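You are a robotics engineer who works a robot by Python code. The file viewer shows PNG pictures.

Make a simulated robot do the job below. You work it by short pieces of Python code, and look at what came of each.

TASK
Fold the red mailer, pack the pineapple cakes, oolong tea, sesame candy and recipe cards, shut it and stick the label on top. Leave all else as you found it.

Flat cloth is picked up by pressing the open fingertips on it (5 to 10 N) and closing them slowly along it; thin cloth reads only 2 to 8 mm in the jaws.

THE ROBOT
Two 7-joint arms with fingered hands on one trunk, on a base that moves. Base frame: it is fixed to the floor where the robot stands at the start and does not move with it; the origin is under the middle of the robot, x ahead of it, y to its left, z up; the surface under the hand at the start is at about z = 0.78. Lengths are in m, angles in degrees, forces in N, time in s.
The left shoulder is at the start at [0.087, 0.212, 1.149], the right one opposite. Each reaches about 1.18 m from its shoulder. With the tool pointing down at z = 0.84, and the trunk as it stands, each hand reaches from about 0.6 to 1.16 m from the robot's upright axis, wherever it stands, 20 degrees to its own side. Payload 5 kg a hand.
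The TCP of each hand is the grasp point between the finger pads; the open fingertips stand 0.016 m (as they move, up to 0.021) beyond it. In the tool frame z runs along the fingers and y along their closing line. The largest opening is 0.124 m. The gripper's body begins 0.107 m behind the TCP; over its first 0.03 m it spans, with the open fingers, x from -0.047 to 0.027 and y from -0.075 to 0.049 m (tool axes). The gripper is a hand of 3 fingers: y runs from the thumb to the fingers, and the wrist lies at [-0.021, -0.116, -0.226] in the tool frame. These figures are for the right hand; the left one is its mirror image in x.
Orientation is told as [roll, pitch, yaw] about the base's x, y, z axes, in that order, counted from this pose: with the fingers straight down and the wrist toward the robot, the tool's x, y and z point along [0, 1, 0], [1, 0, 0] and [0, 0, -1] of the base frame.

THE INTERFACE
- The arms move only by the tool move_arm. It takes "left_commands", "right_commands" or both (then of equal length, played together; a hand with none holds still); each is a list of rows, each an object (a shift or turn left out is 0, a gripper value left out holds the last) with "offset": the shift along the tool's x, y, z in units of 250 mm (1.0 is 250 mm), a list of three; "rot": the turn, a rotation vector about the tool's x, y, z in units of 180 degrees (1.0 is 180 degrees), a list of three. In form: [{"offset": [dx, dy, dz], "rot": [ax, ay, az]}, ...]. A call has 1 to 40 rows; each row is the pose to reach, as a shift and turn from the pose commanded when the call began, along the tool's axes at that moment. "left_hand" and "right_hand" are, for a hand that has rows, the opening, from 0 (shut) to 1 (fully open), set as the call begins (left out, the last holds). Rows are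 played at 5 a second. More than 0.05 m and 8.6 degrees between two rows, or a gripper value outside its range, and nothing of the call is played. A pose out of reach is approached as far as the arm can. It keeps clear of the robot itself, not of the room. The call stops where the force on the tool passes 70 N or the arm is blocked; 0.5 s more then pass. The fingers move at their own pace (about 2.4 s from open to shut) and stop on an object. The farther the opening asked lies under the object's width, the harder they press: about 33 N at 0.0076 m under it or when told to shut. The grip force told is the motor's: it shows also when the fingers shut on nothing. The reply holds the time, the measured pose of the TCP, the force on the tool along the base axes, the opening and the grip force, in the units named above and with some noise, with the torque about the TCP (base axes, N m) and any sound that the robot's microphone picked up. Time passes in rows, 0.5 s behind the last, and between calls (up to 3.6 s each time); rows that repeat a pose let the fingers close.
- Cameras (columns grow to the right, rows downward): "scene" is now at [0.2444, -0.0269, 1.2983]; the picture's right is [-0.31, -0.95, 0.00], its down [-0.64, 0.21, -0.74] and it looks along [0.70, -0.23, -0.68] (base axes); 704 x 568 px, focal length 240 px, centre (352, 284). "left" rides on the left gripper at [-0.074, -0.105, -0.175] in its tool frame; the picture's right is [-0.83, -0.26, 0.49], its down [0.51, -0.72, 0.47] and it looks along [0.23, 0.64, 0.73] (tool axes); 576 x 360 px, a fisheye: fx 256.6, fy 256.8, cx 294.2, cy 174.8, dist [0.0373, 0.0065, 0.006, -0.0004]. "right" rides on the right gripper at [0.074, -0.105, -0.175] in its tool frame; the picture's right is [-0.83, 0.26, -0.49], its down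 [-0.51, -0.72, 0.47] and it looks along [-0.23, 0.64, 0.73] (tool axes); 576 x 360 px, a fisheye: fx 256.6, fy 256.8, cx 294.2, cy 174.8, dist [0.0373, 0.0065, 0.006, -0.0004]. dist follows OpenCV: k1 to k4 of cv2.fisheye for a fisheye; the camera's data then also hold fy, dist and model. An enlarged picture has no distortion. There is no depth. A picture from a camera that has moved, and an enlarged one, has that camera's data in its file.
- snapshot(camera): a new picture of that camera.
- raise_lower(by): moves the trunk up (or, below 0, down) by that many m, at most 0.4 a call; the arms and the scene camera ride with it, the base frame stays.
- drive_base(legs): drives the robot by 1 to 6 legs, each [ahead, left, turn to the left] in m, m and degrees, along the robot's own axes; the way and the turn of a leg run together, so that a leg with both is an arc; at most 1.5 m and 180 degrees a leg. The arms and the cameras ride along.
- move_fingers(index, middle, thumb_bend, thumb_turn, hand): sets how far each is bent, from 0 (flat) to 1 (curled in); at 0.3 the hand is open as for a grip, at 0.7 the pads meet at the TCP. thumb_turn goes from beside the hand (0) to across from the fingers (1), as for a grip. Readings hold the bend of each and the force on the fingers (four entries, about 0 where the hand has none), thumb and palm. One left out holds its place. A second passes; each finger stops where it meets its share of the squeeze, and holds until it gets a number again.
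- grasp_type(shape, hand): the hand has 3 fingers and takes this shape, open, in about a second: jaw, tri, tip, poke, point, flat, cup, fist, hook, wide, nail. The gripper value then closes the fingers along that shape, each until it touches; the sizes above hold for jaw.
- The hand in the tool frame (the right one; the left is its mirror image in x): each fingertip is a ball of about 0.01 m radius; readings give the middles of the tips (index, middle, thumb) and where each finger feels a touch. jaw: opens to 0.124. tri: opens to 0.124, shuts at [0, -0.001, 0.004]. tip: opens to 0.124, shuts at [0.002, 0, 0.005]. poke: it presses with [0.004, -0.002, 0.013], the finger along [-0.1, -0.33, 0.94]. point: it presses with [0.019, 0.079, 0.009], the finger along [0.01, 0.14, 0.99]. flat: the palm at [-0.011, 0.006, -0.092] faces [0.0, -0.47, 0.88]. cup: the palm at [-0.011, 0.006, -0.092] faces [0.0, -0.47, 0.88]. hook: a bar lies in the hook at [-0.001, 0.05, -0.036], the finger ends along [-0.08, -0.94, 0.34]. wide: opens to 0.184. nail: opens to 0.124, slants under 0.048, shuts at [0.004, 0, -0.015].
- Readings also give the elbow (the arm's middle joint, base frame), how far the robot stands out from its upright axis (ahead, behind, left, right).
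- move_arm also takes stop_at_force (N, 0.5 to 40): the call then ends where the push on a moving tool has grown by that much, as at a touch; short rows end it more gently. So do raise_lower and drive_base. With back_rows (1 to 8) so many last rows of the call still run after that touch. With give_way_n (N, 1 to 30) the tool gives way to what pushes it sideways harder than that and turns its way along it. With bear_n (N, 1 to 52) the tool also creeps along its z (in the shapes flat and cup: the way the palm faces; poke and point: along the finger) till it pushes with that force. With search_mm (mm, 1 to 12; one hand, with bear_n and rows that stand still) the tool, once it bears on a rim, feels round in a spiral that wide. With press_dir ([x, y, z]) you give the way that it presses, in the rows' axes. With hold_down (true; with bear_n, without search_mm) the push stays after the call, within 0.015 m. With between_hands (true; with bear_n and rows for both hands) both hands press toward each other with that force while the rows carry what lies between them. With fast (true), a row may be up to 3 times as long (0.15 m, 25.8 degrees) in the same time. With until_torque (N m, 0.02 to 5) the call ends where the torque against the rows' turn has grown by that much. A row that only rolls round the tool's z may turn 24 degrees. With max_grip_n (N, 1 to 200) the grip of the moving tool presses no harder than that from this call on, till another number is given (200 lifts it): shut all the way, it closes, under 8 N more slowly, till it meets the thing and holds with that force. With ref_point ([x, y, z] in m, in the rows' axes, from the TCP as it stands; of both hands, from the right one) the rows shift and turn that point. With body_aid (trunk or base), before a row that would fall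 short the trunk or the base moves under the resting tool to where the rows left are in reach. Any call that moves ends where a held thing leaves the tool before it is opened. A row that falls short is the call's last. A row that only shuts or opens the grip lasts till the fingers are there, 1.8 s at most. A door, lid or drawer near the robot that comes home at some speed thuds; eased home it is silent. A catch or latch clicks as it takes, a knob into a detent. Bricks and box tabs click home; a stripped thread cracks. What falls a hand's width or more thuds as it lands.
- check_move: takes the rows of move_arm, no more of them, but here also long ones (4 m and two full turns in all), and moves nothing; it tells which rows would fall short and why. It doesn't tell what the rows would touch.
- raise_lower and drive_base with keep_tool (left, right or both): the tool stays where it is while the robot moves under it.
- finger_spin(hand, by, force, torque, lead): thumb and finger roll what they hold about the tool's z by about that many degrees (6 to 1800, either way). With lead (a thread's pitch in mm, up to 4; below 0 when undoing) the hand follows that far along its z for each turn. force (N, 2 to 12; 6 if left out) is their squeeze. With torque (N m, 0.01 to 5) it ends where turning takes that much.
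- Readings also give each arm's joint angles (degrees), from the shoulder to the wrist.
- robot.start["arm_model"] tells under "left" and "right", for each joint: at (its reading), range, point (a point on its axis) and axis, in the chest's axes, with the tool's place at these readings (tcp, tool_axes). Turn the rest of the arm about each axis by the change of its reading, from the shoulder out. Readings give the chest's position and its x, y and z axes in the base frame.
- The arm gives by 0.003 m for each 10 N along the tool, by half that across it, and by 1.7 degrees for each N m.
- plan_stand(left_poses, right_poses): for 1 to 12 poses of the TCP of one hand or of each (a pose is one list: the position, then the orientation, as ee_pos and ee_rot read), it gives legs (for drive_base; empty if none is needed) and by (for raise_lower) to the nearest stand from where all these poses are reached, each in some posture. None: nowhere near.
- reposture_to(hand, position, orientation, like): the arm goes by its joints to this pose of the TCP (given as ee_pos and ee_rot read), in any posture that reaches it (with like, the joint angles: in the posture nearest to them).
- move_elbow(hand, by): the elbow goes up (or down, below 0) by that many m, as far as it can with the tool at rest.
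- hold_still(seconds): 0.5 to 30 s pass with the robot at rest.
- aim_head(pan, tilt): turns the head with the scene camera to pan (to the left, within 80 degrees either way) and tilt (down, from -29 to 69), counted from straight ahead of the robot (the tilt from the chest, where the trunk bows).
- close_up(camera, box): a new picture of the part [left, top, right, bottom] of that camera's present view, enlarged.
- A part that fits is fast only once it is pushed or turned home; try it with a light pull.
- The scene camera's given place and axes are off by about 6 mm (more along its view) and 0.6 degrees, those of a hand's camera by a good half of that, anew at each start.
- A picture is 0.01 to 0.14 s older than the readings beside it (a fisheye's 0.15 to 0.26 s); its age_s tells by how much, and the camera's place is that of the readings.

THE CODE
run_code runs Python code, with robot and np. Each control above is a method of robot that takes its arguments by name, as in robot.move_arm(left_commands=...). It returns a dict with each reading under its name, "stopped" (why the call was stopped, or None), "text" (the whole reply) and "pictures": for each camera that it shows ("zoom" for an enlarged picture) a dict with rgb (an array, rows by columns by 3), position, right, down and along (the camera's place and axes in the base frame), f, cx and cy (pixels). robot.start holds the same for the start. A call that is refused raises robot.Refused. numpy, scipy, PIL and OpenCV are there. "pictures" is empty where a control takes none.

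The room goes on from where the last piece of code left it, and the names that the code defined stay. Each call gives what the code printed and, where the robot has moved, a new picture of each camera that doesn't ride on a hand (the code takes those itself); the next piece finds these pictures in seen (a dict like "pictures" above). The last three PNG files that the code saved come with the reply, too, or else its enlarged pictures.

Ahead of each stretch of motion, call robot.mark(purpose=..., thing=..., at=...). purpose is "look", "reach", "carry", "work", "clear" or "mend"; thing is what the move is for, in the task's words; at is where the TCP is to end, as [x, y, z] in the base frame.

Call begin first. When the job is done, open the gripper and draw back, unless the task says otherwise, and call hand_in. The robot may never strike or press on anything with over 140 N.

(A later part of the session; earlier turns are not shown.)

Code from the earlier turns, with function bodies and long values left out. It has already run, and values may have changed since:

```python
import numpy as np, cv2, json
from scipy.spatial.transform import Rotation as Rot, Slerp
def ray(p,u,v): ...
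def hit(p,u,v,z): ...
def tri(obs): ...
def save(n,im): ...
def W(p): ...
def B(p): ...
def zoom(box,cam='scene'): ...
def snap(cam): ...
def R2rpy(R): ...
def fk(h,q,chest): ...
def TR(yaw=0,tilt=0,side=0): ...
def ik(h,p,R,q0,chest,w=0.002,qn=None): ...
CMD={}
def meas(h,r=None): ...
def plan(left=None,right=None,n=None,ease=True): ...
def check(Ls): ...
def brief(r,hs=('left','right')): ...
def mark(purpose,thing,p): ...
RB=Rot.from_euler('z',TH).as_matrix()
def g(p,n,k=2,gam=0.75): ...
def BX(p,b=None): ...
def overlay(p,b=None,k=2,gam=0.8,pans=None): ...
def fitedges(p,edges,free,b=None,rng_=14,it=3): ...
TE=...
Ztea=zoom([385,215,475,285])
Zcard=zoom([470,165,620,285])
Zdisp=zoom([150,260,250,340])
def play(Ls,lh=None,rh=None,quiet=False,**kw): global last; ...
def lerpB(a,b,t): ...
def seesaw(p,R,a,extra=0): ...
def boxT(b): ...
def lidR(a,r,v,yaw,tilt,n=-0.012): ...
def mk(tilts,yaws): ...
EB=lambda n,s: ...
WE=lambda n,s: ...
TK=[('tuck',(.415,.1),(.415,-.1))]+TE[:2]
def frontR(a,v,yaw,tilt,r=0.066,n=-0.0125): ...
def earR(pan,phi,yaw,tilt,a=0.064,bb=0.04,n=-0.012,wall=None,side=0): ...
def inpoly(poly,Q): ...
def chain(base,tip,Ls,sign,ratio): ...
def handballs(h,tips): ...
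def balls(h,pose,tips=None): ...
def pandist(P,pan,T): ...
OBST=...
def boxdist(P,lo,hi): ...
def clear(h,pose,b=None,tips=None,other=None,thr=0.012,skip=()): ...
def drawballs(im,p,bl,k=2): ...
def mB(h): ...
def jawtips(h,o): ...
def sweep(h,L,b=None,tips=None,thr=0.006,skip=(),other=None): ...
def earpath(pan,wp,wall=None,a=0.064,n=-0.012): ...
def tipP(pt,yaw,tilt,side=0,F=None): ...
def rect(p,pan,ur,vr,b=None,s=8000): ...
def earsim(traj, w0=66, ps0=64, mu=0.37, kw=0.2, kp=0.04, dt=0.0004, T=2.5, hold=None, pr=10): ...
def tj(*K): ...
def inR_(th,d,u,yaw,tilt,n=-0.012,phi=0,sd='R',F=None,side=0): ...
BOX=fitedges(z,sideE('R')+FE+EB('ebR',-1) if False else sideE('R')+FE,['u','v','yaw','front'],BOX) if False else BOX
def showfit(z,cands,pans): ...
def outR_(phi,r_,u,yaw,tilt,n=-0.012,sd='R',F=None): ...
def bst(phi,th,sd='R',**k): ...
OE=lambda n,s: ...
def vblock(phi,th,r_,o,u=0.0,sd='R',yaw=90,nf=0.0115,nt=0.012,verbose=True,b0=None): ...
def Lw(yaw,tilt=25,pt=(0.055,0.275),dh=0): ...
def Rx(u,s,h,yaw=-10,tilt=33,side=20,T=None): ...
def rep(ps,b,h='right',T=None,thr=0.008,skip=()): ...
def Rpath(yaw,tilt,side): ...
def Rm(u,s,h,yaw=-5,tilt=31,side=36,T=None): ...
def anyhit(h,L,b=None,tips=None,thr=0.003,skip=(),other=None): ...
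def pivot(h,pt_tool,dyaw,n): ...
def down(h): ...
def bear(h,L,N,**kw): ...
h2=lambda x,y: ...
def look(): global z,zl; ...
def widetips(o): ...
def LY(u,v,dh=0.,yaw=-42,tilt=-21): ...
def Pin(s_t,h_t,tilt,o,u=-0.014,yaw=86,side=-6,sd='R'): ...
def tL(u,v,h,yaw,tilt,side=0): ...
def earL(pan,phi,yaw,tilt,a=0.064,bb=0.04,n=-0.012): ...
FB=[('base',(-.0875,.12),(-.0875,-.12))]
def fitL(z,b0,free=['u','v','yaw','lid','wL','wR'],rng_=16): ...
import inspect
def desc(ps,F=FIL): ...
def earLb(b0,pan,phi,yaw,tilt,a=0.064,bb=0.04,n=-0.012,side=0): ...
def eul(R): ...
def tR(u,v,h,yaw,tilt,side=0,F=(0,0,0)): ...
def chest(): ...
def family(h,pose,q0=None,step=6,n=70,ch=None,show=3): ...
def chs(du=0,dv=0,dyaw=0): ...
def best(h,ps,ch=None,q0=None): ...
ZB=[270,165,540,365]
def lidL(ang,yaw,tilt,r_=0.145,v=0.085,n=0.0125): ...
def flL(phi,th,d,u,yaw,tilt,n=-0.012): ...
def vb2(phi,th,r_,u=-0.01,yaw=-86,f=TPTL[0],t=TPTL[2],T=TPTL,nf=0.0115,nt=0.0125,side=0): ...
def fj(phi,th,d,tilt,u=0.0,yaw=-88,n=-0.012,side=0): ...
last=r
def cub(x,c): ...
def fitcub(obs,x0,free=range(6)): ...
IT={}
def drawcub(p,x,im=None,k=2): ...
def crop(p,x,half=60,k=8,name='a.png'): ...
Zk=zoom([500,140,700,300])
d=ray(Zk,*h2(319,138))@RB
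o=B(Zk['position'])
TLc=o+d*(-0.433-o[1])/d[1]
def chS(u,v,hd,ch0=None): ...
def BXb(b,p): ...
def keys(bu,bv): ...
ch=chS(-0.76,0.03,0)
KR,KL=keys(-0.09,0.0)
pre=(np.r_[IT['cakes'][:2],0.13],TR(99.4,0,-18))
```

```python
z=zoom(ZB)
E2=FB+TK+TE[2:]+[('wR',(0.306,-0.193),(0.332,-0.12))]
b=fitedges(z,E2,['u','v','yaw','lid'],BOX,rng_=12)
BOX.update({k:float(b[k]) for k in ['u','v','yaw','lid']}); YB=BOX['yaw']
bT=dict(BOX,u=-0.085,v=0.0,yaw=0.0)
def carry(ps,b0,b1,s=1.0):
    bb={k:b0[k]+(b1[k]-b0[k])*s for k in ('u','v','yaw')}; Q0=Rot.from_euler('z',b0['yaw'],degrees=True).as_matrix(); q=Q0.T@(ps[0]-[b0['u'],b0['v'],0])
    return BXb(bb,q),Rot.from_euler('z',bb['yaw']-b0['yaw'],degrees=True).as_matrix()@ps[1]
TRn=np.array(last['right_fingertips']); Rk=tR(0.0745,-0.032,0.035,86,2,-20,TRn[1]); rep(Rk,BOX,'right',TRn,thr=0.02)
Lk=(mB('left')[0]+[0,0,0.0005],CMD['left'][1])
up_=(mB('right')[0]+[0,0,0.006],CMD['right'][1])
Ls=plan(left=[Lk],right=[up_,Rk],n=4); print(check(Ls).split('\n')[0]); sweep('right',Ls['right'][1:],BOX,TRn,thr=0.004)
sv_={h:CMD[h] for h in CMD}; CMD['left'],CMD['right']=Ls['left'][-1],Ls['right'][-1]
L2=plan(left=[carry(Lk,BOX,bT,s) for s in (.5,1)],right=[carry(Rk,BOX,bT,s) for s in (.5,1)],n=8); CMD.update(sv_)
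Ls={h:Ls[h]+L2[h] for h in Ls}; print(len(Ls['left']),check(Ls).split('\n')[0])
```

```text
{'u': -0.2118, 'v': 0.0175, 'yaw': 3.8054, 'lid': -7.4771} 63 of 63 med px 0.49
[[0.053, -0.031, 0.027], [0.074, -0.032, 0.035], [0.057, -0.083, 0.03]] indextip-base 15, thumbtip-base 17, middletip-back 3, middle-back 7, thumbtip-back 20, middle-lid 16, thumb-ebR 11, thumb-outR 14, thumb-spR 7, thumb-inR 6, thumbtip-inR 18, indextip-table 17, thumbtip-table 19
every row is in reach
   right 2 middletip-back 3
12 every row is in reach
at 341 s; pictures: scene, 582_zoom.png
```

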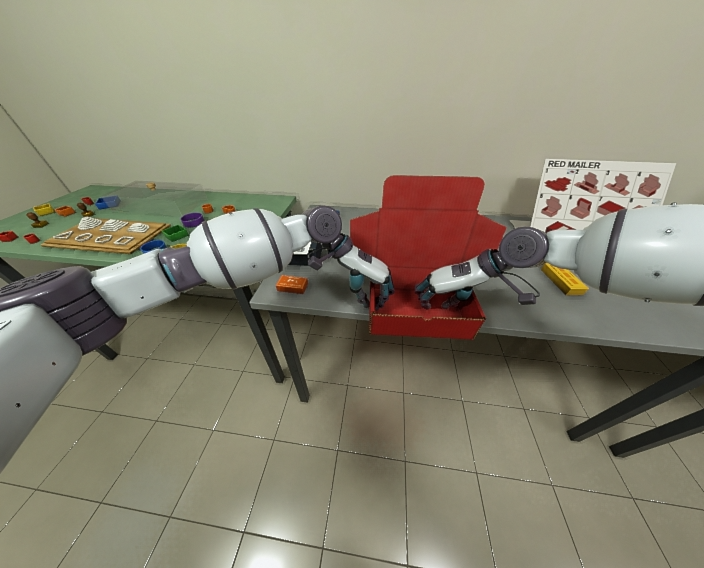

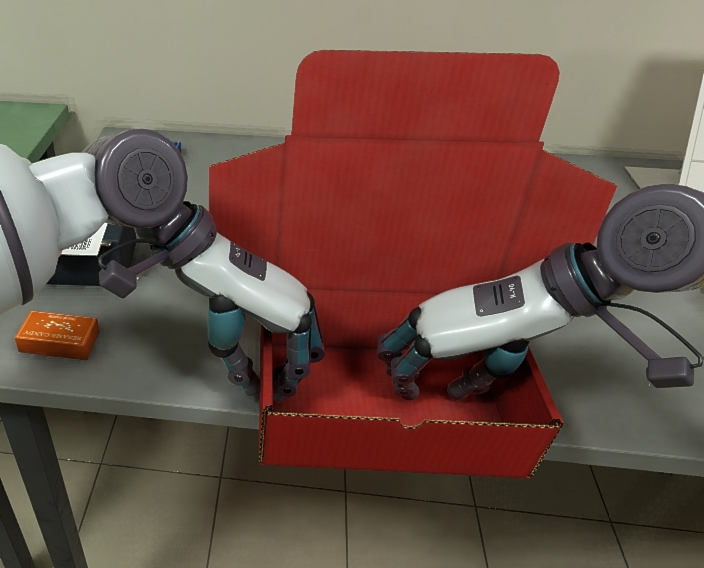

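```python
mark('carry','red mailer',B(Ls['left'][-1][0]))
r=play(Ls)
ZB2=[280,150,550,350]; z=zoom(ZB2); g(z,'a.png'); b=fitedges(z,E2,['u','v','yaw','lid'],dict(bT,lid=BOX['lid']),rng_=14)
```

```text
t 344.0 stopped: None
left tcp [-0.0885  0.1309  0.0273] err [-0.0003 -0.0021 -0.0012] F [-0.1 -0.9  2.9] gap 0.0138 grip 15.7 ff [7.1, 4.0, 0.0, 0.0, 10.4, 0.0] q [108, 16, -77, 61, 108, -71, -59]
    tips [[-0.0977, 0.116, 0.0244], [-0.0735, 0.1143, 0.0247], [-0.0888, 0.1403, 0.0253]] elbow [-0.43  0.48  0.26]
right tcp [-0.0276 -0.0578  0.0287] err [ 0.0005 -0.0009 -0.005 ] F [0.6 0.2 0.1] gap 0.0307 grip 0.0 ff [0.0, 0.1, 0.0, 0.0, 0.0, 0.0] q [-52, 128, 67, 82, 127, -36, -75]
    tips [[-0.033, -0.032, 0.0224], [-0.0101, -0.0329, 0.03], [-0.0272, -0.0843, 0.0248]] elbow [-0.45 -0.4   0.38]
  > left_touch: [[-0.0093, 0.0072, 0.0031], [0.0157, 0.0091, 0.0013], [-0.0001, -0.0011, 0.0027]]
  > left joints allow a turn about the tool's z of: [50.0, -220.0]
  > right joints allow a turn about the tool's z of: [20.0, -90.0]
{'u': -0.0857, 'v': -0.0014, 'yaw': -0.7898, 'lid': -6.469} 51 of 63 med px 0.43
at 344 s; pictures: scene, a.png
```

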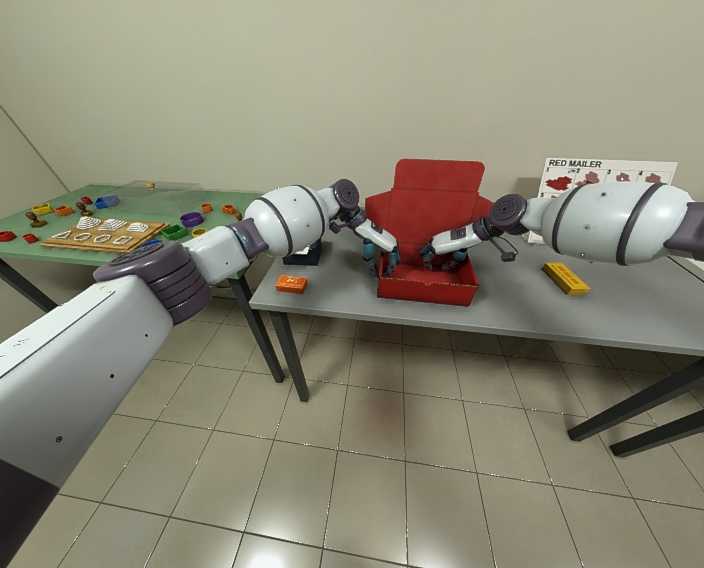

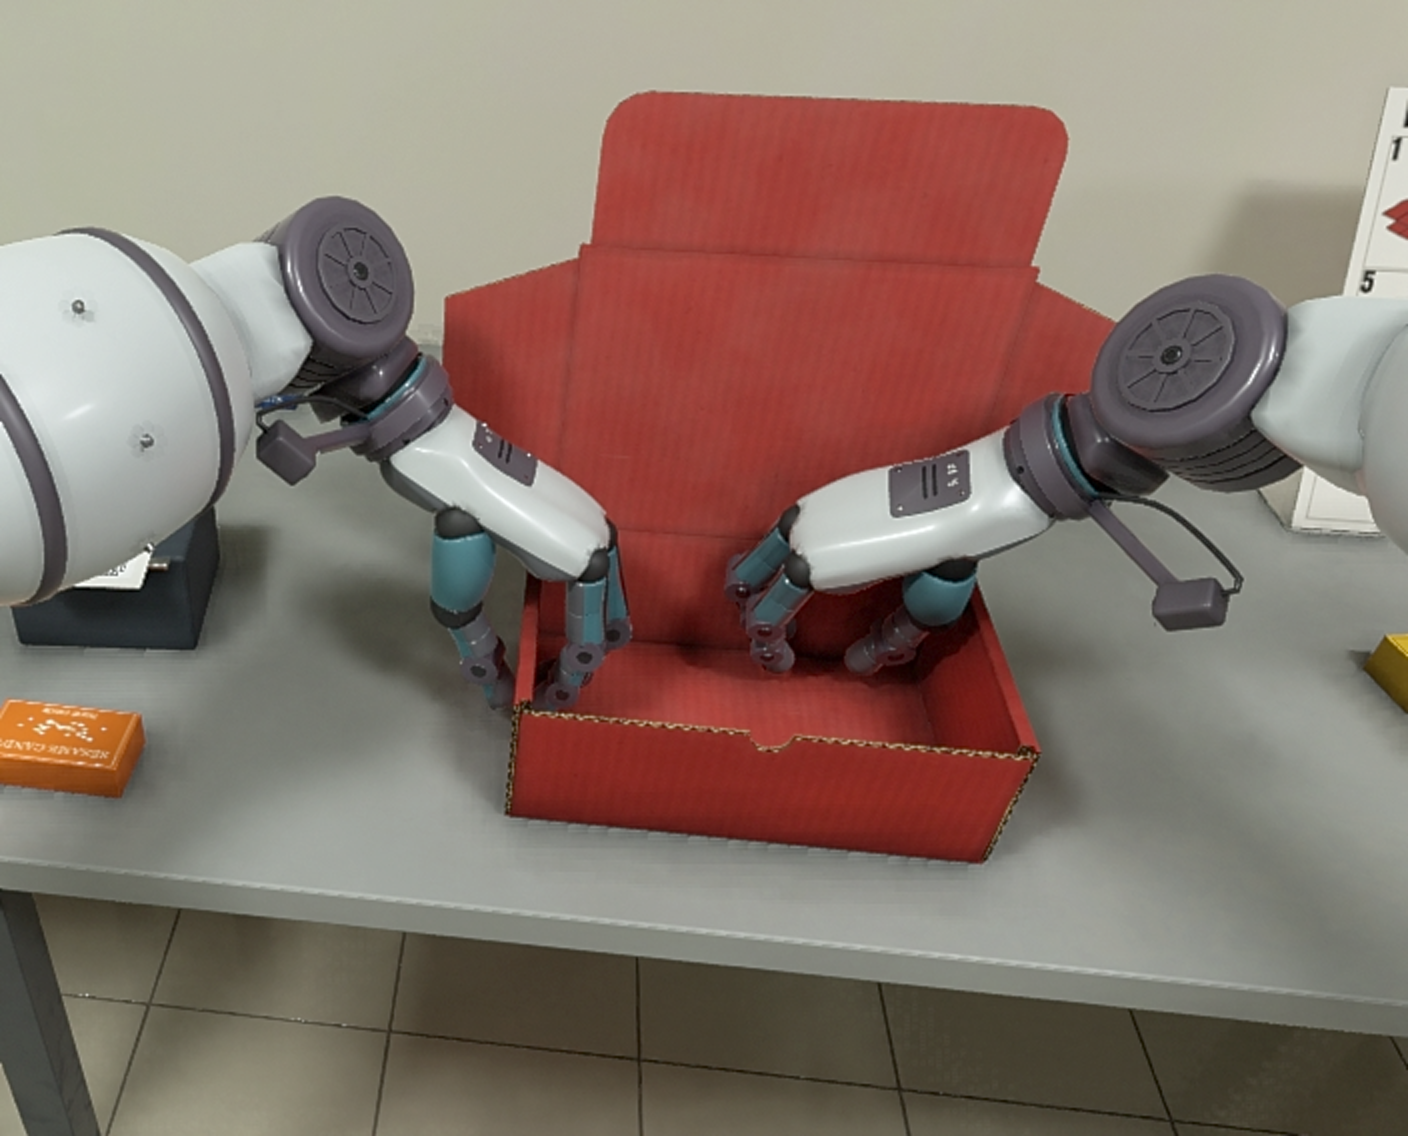

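```python
BOX.update({k:float(b[k]) for k in ['u','v','yaw','lid']}); YB=BOX['yaw']
OBST['disp']=((0.0,0.42),(0.09,0.075),0.085); OBST['candy']=((-0.16,0.395),(0.026,0.043),0.023); OBST['cakes']=((-0.0224,-0.4515),(0.066,0.037),0.027); OBST['card']=((0.31,-0.68),(0.11,0.247),0.27)
CMD['right']=(meas('right')[0],CMD['right'][1])
pl=mB('left')[0]; pr=mB('right')[0]
WL=[(pl+[0,0,0.002],CMD['left'][1]),(pl+[0,0.001,0.05],TR(-86,2,0)),(pl+[-0.01,0.01,0.092],TR(-78,2,3)),(np.array([-0.15,0.26,0.13]),TR(-40,1,6)),(np.array([-0.162,0.395,0.10]),TR(-2,0,8))]
WR=[(pr+[-0.008,0.001,0.004],CMD['right'][1]),(pr+[-0.03,0.003,0.055],TR(86,2,-19)),(pr+[-0.05,-0.01,0.095],TR(88,1,-18)),(np.array([-0.10,-0.16,0.145]),TR(90,0,-17)),(np.array([-0.11,-0.27,0.16]),TR(92,0,-16))]
Ls=plan(left=WL,right=WR,n=12); Ls['left']=[(CMD['left'][0]+[0,0,0.0005],CMD['left'][1])]+Ls['left']; Ls['right']=[Ls['right'][0]]+Ls['right']
print(len(Ls['left']),check(Ls).split('\n')[0])
bad=anyhit('left',Ls['left'][2:],BOX,jawtips('left',0.3),thr=0.004)|anyhit('left',Ls['left'][3:],BOX,jawtips('left',0.68),thr=0.006)|anyhit('right',Ls['right'][2:],BOX,TRn,thr=0.004)
if not bad:
    mark('clear','red mailer',WL[-1][0]); r=play(Ls,lh=0.68)
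    z=zoom(ZB2); g(z,'a.png')
```

```text
15 every row is in reach
t 348.0 stopped: None
left tcp [-0.1624  0.3958  0.1035] err [-0.0004  0.0008  0.0035] F [ 0.1  1.1 -0.4] gap 0.0853 grip 0.0 ff [0.1, 0.1, 0.0, 0.1, 0.0, 0.0] q [116, 50, -86, 108, 52, -71, 51]
    tips [[-0.1103, 0.3861, 0.0976], [-0.1103, 0.4103, 0.1011], [-0.2148, 0.3977, 0.1009]] elbow [-0.59  0.71  0.33]
right tcp [-0.1117 -0.2711  0.158 ] err [-0.0017 -0.0011 -0.002 ] F [-0.3 -0.5 -0.6] gap 0.0307 grip 0.2 ff [0.0, 0.0, 0.1, 0.1, 0.2, 0.1] q [-40, 109, 68, 85, 130, -62, -86]
    tips [[-0.1199, -0.2462, 0.151], [-0.0967, -0.2445, 0.1572], [-0.109, -0.2975, 0.1552]] elbow [-0.58 -0.51  0.41]
  > left joints allow a turn about the tool's z of: [210.0, -130.0]
  > right joints allow a turn about the tool's z of: [220.0, -110.0]
at 348 s; pictures: scene, a.png
```

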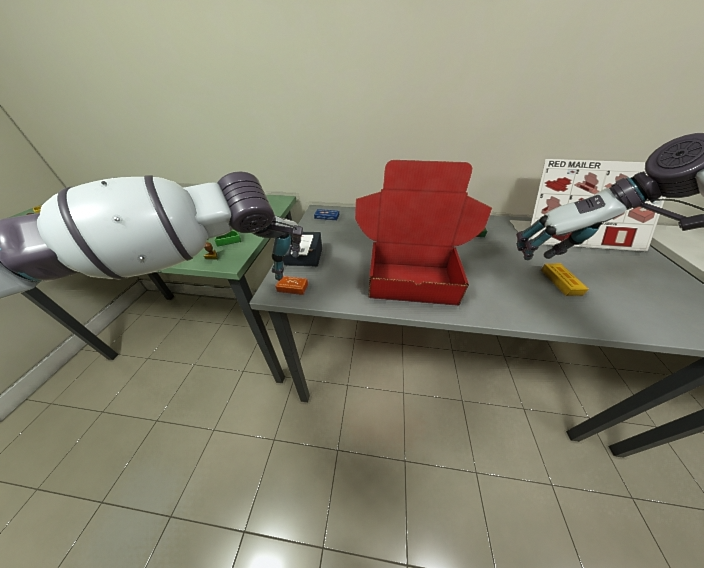

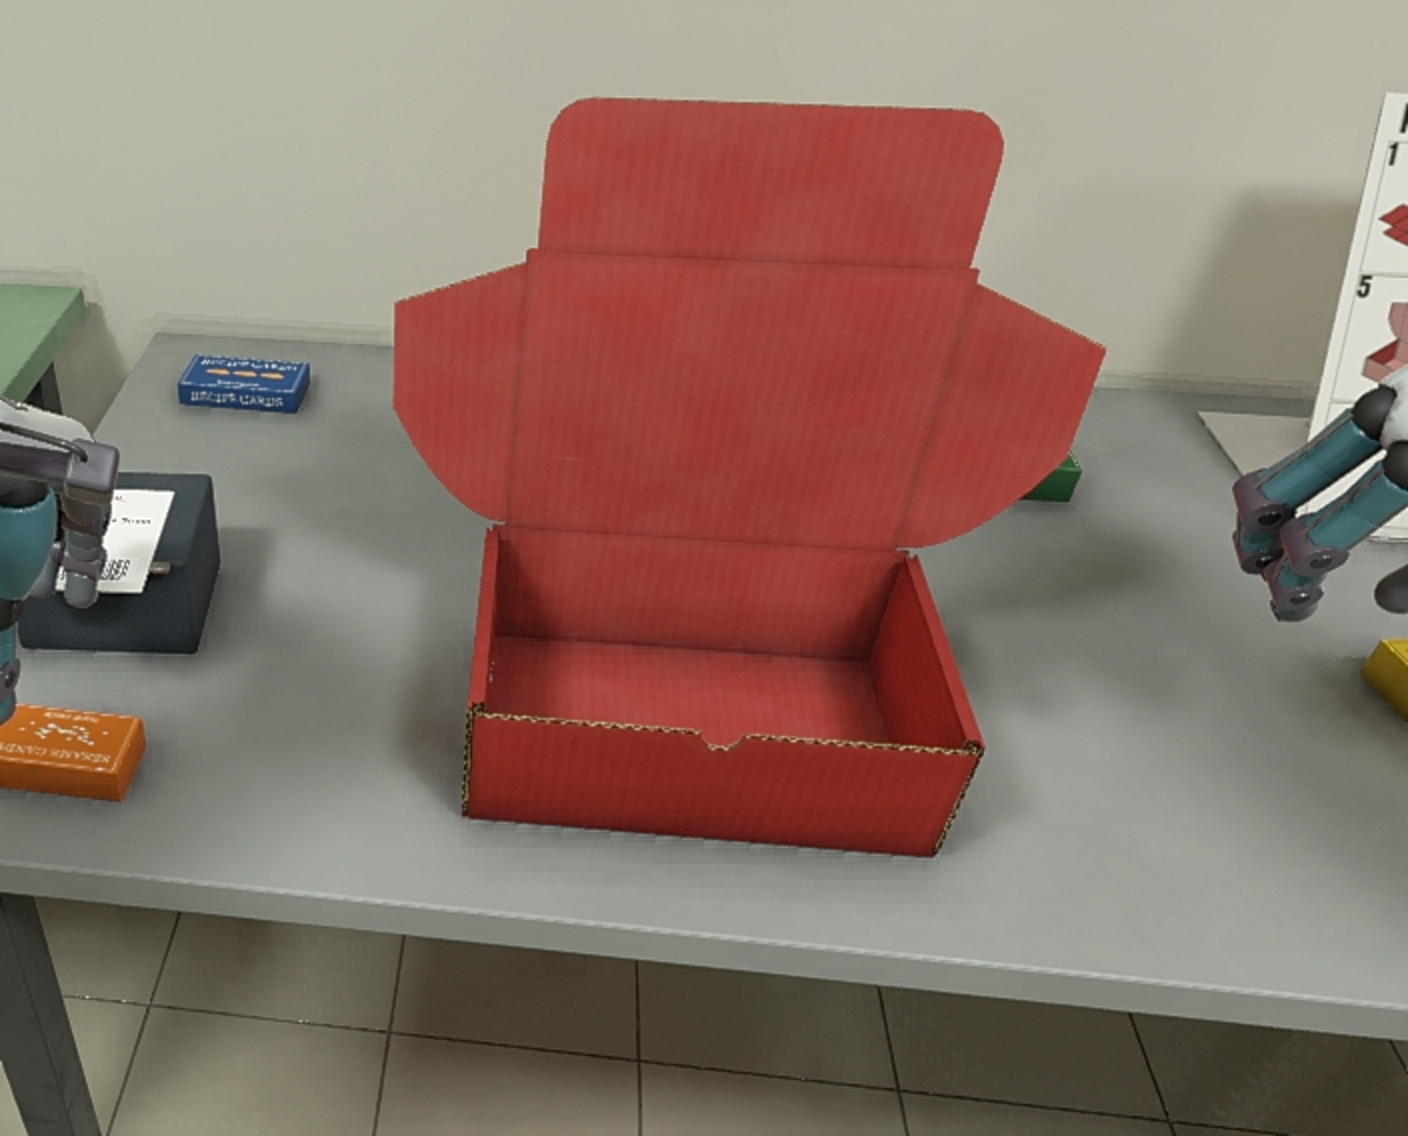

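```python
E3=FB+TK+TE[2:]+[('wR',(0.306,-0.193),(0.332,-0.12)),('wL',(0.306,0.193),(0.332,0.12)),('wL',(0.25,0.193),(0.30,0.193)),('wR',(0.25,-0.193),(0.30,-0.193))]
b=fitedges(z,E3,['u','v','yaw','lid'],dict(BOX,v=0.027,u=-0.085,yaw=0),rng_=14); b=fitedges(z,E3,['u','v','yaw','lid','wL','wR'],b,rng_=6)
save('a.png',overlay(z,b))
Zdisp3=zoom([275,220,335,275]); g(Zdisp3,'b.png'); g(Zdisp,'c.png')
```

```text
{'u': -0.0845, 'v': 0.0254, 'yaw': 0.3537, 'lid': -6.1443} 90 of 90 med px 0.26
{'u': -0.0844, 'v': 0.0258, 'yaw': 0.0786, 'lid': -6.4819, 'wL': 1.6565, 'wR': 11.29} 90 of 90 med px 0.25
at 348 s; pictures: a.png, b.png, c.png
```

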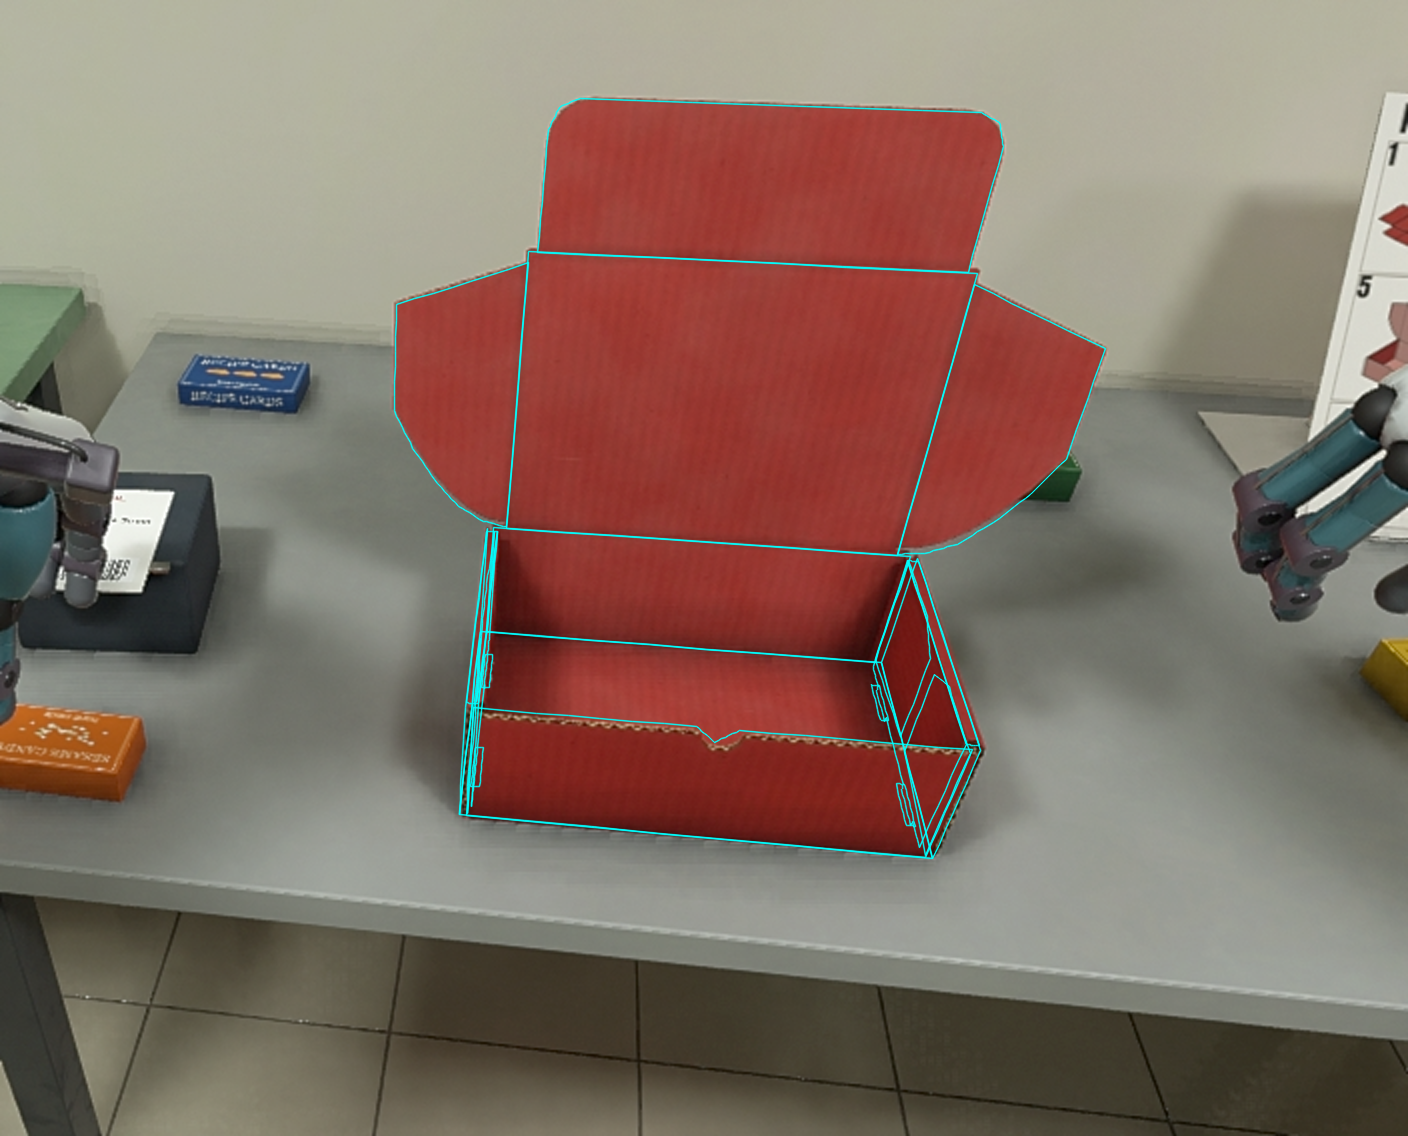

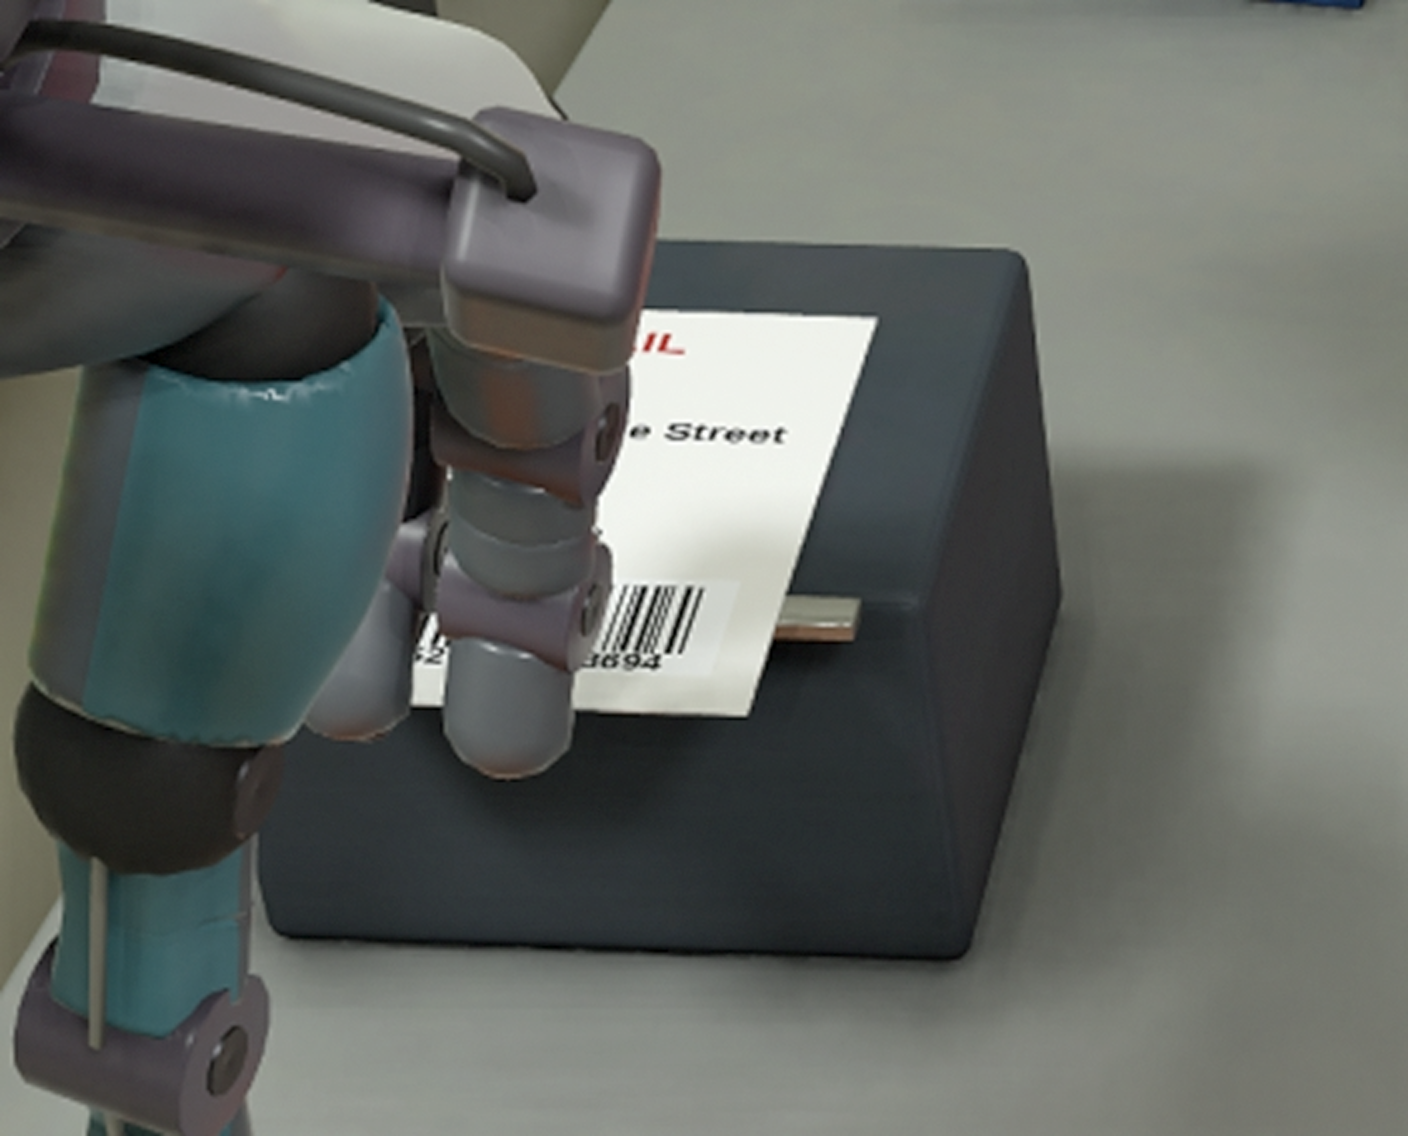

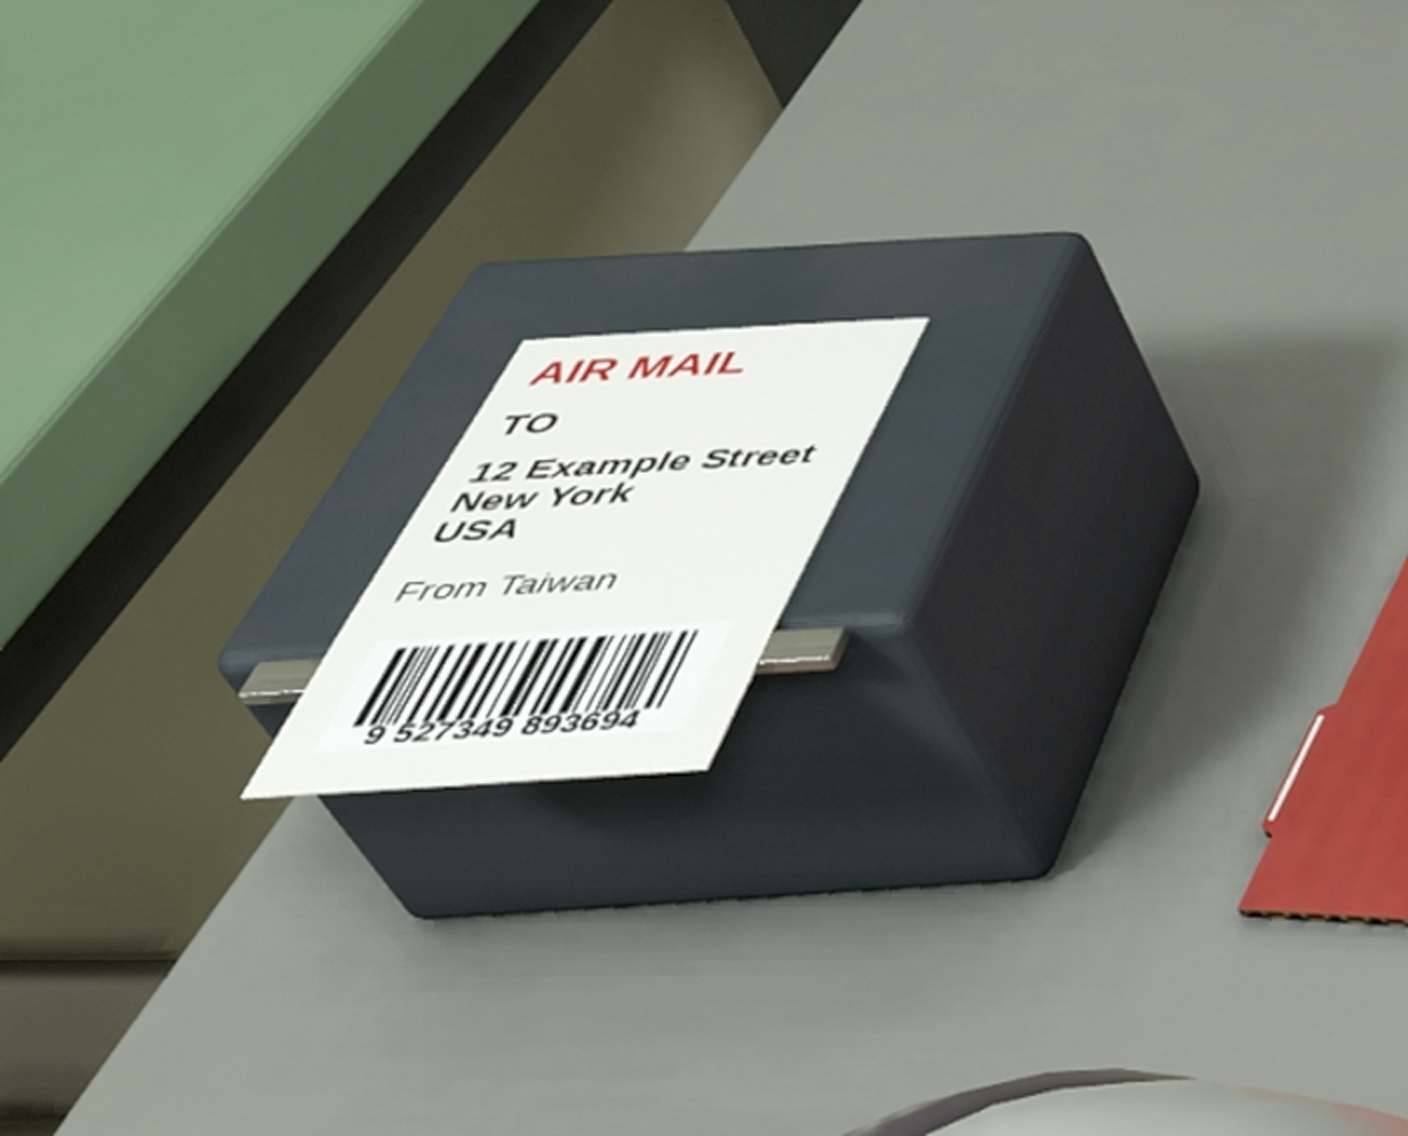

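```python
BOX.update({k:float(b[k]) for k in ['u','v','yaw','lid','wL','wR']}); YB=BOX['yaw']
for nm,a,c in [('label FR',(748,716),(709,770)),('label BR',(878,318),(930,318)),('bar FR top',(855,627),(836,660)),('disp bottom FR',(963,957),(1048,877)),('disp bottom FL',(280,936),(420,918))]:
    X,e=tri([(Zdisp3,*h2(*a)),(Zdisp,*h2(*c))]); print(nm,np.round(B(X),4),np.round(e,4))
DI=fitcub([(Zdisp,(1,1,1),(478,262)),(Zdisp,(1,-1,1),(1083,231)),(Zdisp,(-1,-1,1),(905,624)),(Zdisp,(-1,1,1),(214,664)),(Zdisp,(-1,1,0),(416,920)),(Zdisp,(-1,-1,0),(1050,879)),(Zdisp,(1,-1,0),(1202,487))],[0.02,0.42,3,.12,.12,.075])
for hh in (0.07,0.075): print([np.round(B(hit(Zdisp,*h2(*c),0.78+hh)),4) for c in [(241,799),(709,770),(930,318),(522,340)]])
Lw1=snap('left'); g(Lw1,'a.png')
```

```text
label FR [-0.0812  0.361   0.0745] [0.0001 0.0001]
label BR [0.0329 0.3697 0.0753] [0.0001 0.0001]
bar FR top [-0.0554  0.3508  0.0739] [0.0003 0.0003]
disp bottom FR [-0.0467  0.3429  0.002 ] [0.0003 0.0003]
disp bottom FL [-0.0553  0.459   0.0016] [0.0001 0.0001]
[3.400e-03 4.060e-01 4.263e+00 1.077e-01 1.179e-01 7.280e-02] px 1.1
[array([-0.0831,  0.4417,  0.07  ]), array([-0.0775,  0.3645,  0.07  ]), array([0.0387, 0.374 , 0.07  ]), array([0.0331, 0.4516, 0.07  ])]
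[array([-0.0873,  0.4368,  0.075 ]), array([-0.0817,  0.3605,  0.075 ]), array([0.0331, 0.3698, 0.075 ]), array([0.0275, 0.4465, 0.075 ])]
at 348 s; pictures: a.png
```

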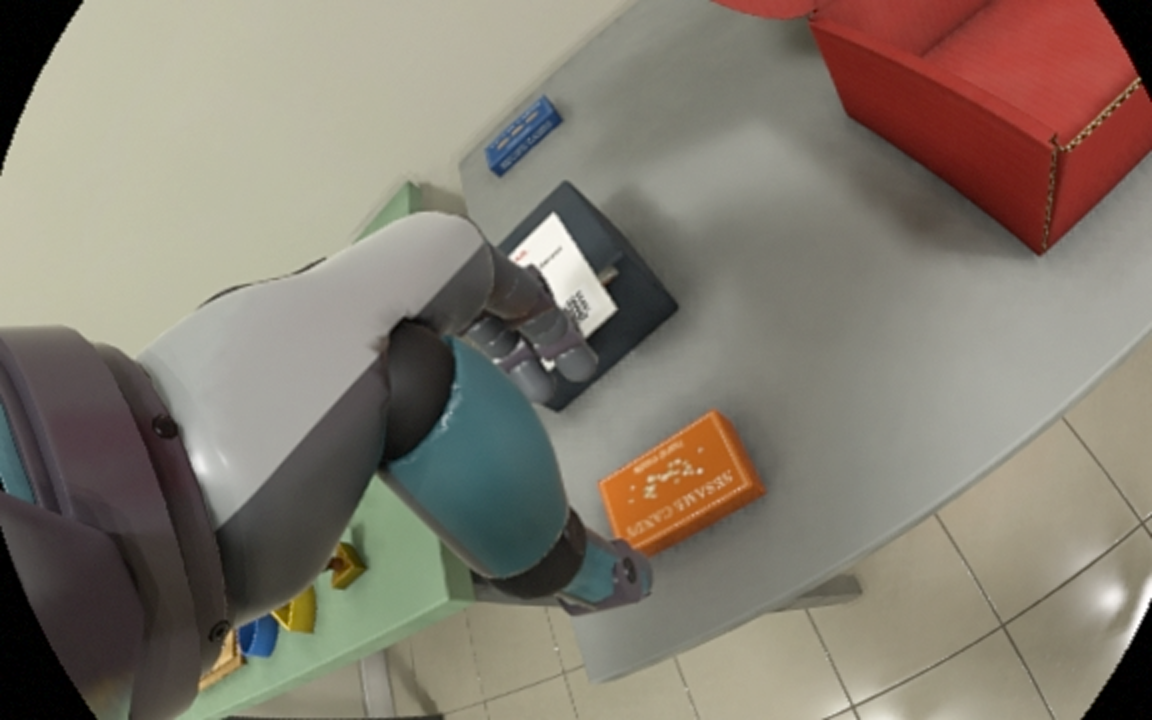

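```python
LAB=np.array([-0.0271,0.4034,4.4,0.115,0.0765,0.001,0.074]); DI=np.r_[DI,0]
def cubdist(P,x):
    Q=Rot.from_euler('z',x[2],degrees=True).as_matrix(); z0=x[6] if len(x)>6 else 0; q=(P-[x[0],x[1],z0+x[5]/2])@Q; d=np.abs(q)-np.array(x[3:6])/2
    return np.linalg.norm(np.maximum(d,0),axis=1)+np.minimum(d.max(1),0)
def clr(h,ps,T,cubs,thr=0.012):
    n,P,r=balls(h,ps,T); out=[]
    for k,x in cubs.items():
        d=cubdist(P,x)-r; s=set()
        for i in np.argsort(d):
            if d[i]>thr: break
            if n[i] not in s: s.add(n[i]); out.append('%s-%s %d'%(n[i],k,round(d[i]*1000)))
    return ', '.join(out)
def JT(h,o): t=jawtips(h,o); t[:,2]-=0.0035*np.sin(np.pi*o); return t
OBST={'card':OBST['card']}
for o,tilt,du in ((0.68,0,0),(0.55,0,0),(0.55,6,-0.002),(0.52,8,-0.002)):
    ps=(np.r_[IT['candy'][0]+du,IT['candy'][1],0.0185],TR(-2,tilt,6)); print(o,tilt,clr('left',ps,JT('left',o),{'label':LAB,'disp':DI,'candy':IT['candy']},0.02),'|',clear('left',ps,BOX,JT('left',o),thr=0.01))
def inbox(name,u,v,z0,yaw): x=IT[name]; return np.r_[BX([u,v,0])[:2],YB+yaw,x[3:6],z0]
PL={'cakes':inbox('cakes',0.008,-0.040,0.003,0),'tea':inbox('tea',0.030,0.044,0.003,0),'candy':inbox('candy',0.032,0.046,0.030,-90),'cards':inbox('cards',-0.004,-0.042,0.030,-90)}
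def show(h,ps,o,cubs): T=JT(h,o); print('   ',clear(h,ps,BOX,T,thr=0.014,skip=('base','table','efR','ebR','efL','ebL','outR','outL')),'|',clr(h,ps,T,cubs))
print('cakes'); show('right',tR(0.008,-0.040,0.0215,90,0,-16),0.56,{})
print('tea'); show('right',tR(0.030,0.044,0.0215,90,0,-20),0.56,{'cakes':PL['cakes']})
print('candy'); show('left',tR(0.032,0.046,0.0485,-90,6,10),0.52,{k:PL[k] for k in ('cakes','tea')})
print('cards'); show('left',tR(-0.004,-0.042,0.046,-90,2,10),0.57,{k:PL[k] for k in ('cakes','tea','candy')})
```

```text
0.68 0 middle-label -4, index-label 8, indextip-candy 16, thumbtip-candy 16, middletip-candy 17 | indextip-table 3, middletip-table 4, thumbtip-table 5
0.55 0 middle-label 0, index-label 12, indextip-candy 8, thumbtip-candy 8, middletip-candy 9, thumb-candy 18, index-candy 19 | indextip-table 3, middletip-table 4, thumbtip-table 4
0.55 6 middle-label 4, index-label 16, indextip-candy 7, middletip-candy 7, thumbtip-candy 10, index-candy 18, thumb-candy 20 | thumbtip-table 0, indextip-table 7, middletip-table 9
0.52 8 middle-label 6, index-label 18, indextip-candy 5, middletip-candy 5, thumbtip-candy 8, index-candy 17, thumb-candy 18 | thumbtip-table -2, indextip-table 8
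cakes
    thumb-inR 13 | 
tea
    middle-spL 7, middle-inL 1, index-inL 10, middletip-inL 11 | thumb-cakes -5, thumbtip-cakes -5
candy
    thumb-spL 7, thumb-inL 7 | thumbtip-tea 9, indextip-tea 11
cards
    middle-spR 6, index-spR 14, middle-inR 6, middletip-inR 13, index-inR 13 | thumbtip-cakes 9, thumbtip-tea 7, thumb-candy -1, thumbtip-candy 0
at 348 s; pictures: none, as the robot has not moved
```

```python
mark('reach','pineapple cakes',np.r_[IT['cakes'][:2],0.12])
r=robot.drive_base(legs=[[0.185,-0.092,-8.3]],keep_tool='both'); last=r
print(r['stopped'],r['robot x, y, heading'],B(np.r_[r['robot x, y, heading'][:2],0]))
brief(r)
for h in ('left','right'): CMD[h]=meas(h)
```

```text
None [0.0139, -0.2614, 13.9] [-0.74224706  0.02177216 -0.78      ]
t 352.8 stopped: None
left tcp [-0.1659  0.394   0.1023] err [-0.0035 -0.0018 -0.0012] F [ 0.4 -0.3  1. ] gap 0.0853 grip 0.1 ff [0.1, 0.0, 0.0, 0.0, 0.1, 0.1] q [113, 86, -85, 137, 52, -69, 53]
    tips [[-0.1139, 0.3842, 0.0958], [-0.1139, 0.4084, 0.0994], [-0.2183, 0.396, 0.1002]] elbow [-0.59  0.71  0.36]
right tcp [-0.1125 -0.2737  0.1575] err [-0.0025 -0.0037 -0.0025] F [ 0.2 -0.6 -0.6] gap 0.0307 grip 0.0 ff [0.1, 0.0, 0.1, 0.0, 0.0, 0.1] q [-33, 105, 64, 117, 119, -52, -66]
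    tips [[-0.1206, -0.2487, 0.1505], [-0.0974, -0.2471, 0.1568], [-0.1098, -0.3001, 0.1547]] elbow [-0.51 -0.65  0.41]
at 353 s; pictures: scene
```

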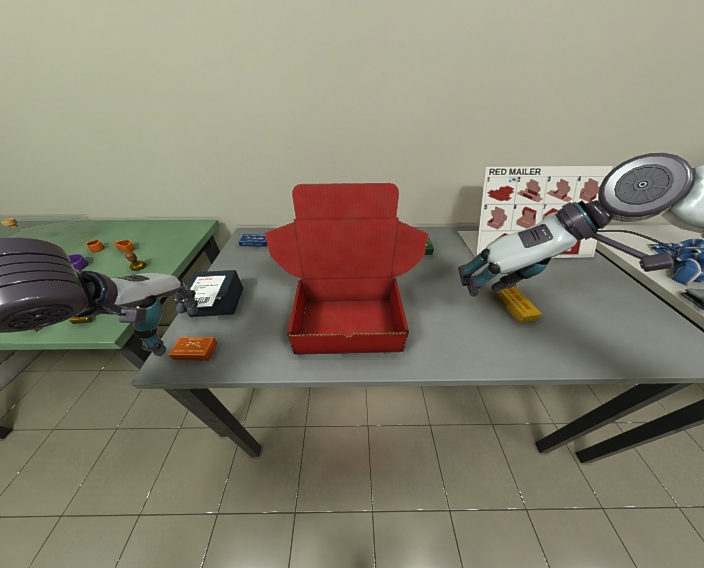

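```python
ZB3=[240,170,460,370]; z=zoom(ZB3); b=fitedges(z,E3,['u','v','yaw','lid','wL','wR'],BOX,rng_=10)
zc=zoom([485,275,555,330]); save('a.png',drawcub(zc,IT['cakes']))
rc=snap('right'); im=drawcub(rc,IT['cakes']); im=drawcub(rc,IT['tea'],im); save('b.png',im)
zc2=zoom([160,325,225,370]); save('c.png',drawcub(zc2,IT['candy']))
pre=(np.r_[IT['cakes'][:2],0.125],TR(99.4,0,-15))
qa=np.array(last['right_joint angles']); qb=ik('right',W(pre[0]),pre[1],np.array([112,70,-82,85,125,-72,-99.]),chest())[0]; print(np.round(qb))
for s in np.linspace(0,1,9):
    p,R,P=fk('right',qa+(qb-qa)*s,chest()); print('   ',np.round(B(p),3),eul(R),'wrist',np.round(B(P[5]),2),'elbow',np.round(B(P[3]),2))
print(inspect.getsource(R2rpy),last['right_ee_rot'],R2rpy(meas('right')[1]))
```

```text
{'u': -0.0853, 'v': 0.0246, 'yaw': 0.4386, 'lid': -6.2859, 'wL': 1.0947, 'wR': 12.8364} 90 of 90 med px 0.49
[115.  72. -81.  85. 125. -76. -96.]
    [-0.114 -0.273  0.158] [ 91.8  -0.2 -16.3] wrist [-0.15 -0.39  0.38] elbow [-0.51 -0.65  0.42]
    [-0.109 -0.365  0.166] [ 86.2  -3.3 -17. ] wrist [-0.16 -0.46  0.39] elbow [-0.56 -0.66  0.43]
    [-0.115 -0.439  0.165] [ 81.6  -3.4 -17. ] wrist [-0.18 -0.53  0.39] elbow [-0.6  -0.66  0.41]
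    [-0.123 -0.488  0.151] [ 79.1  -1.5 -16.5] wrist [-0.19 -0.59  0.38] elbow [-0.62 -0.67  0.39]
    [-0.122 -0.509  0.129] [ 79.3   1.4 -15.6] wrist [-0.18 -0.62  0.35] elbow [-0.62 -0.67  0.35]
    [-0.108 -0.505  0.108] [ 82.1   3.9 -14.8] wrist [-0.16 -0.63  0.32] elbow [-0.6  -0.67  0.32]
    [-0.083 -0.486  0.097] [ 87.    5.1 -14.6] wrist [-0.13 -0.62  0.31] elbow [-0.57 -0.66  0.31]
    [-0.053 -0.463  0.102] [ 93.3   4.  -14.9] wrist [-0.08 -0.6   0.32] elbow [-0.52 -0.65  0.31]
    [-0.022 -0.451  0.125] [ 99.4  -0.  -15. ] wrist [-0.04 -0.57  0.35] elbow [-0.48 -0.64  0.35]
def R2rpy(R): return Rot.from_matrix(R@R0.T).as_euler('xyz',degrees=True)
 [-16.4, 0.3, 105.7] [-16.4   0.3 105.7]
at 353 s; pictures: a.png, b.png, c.png
```

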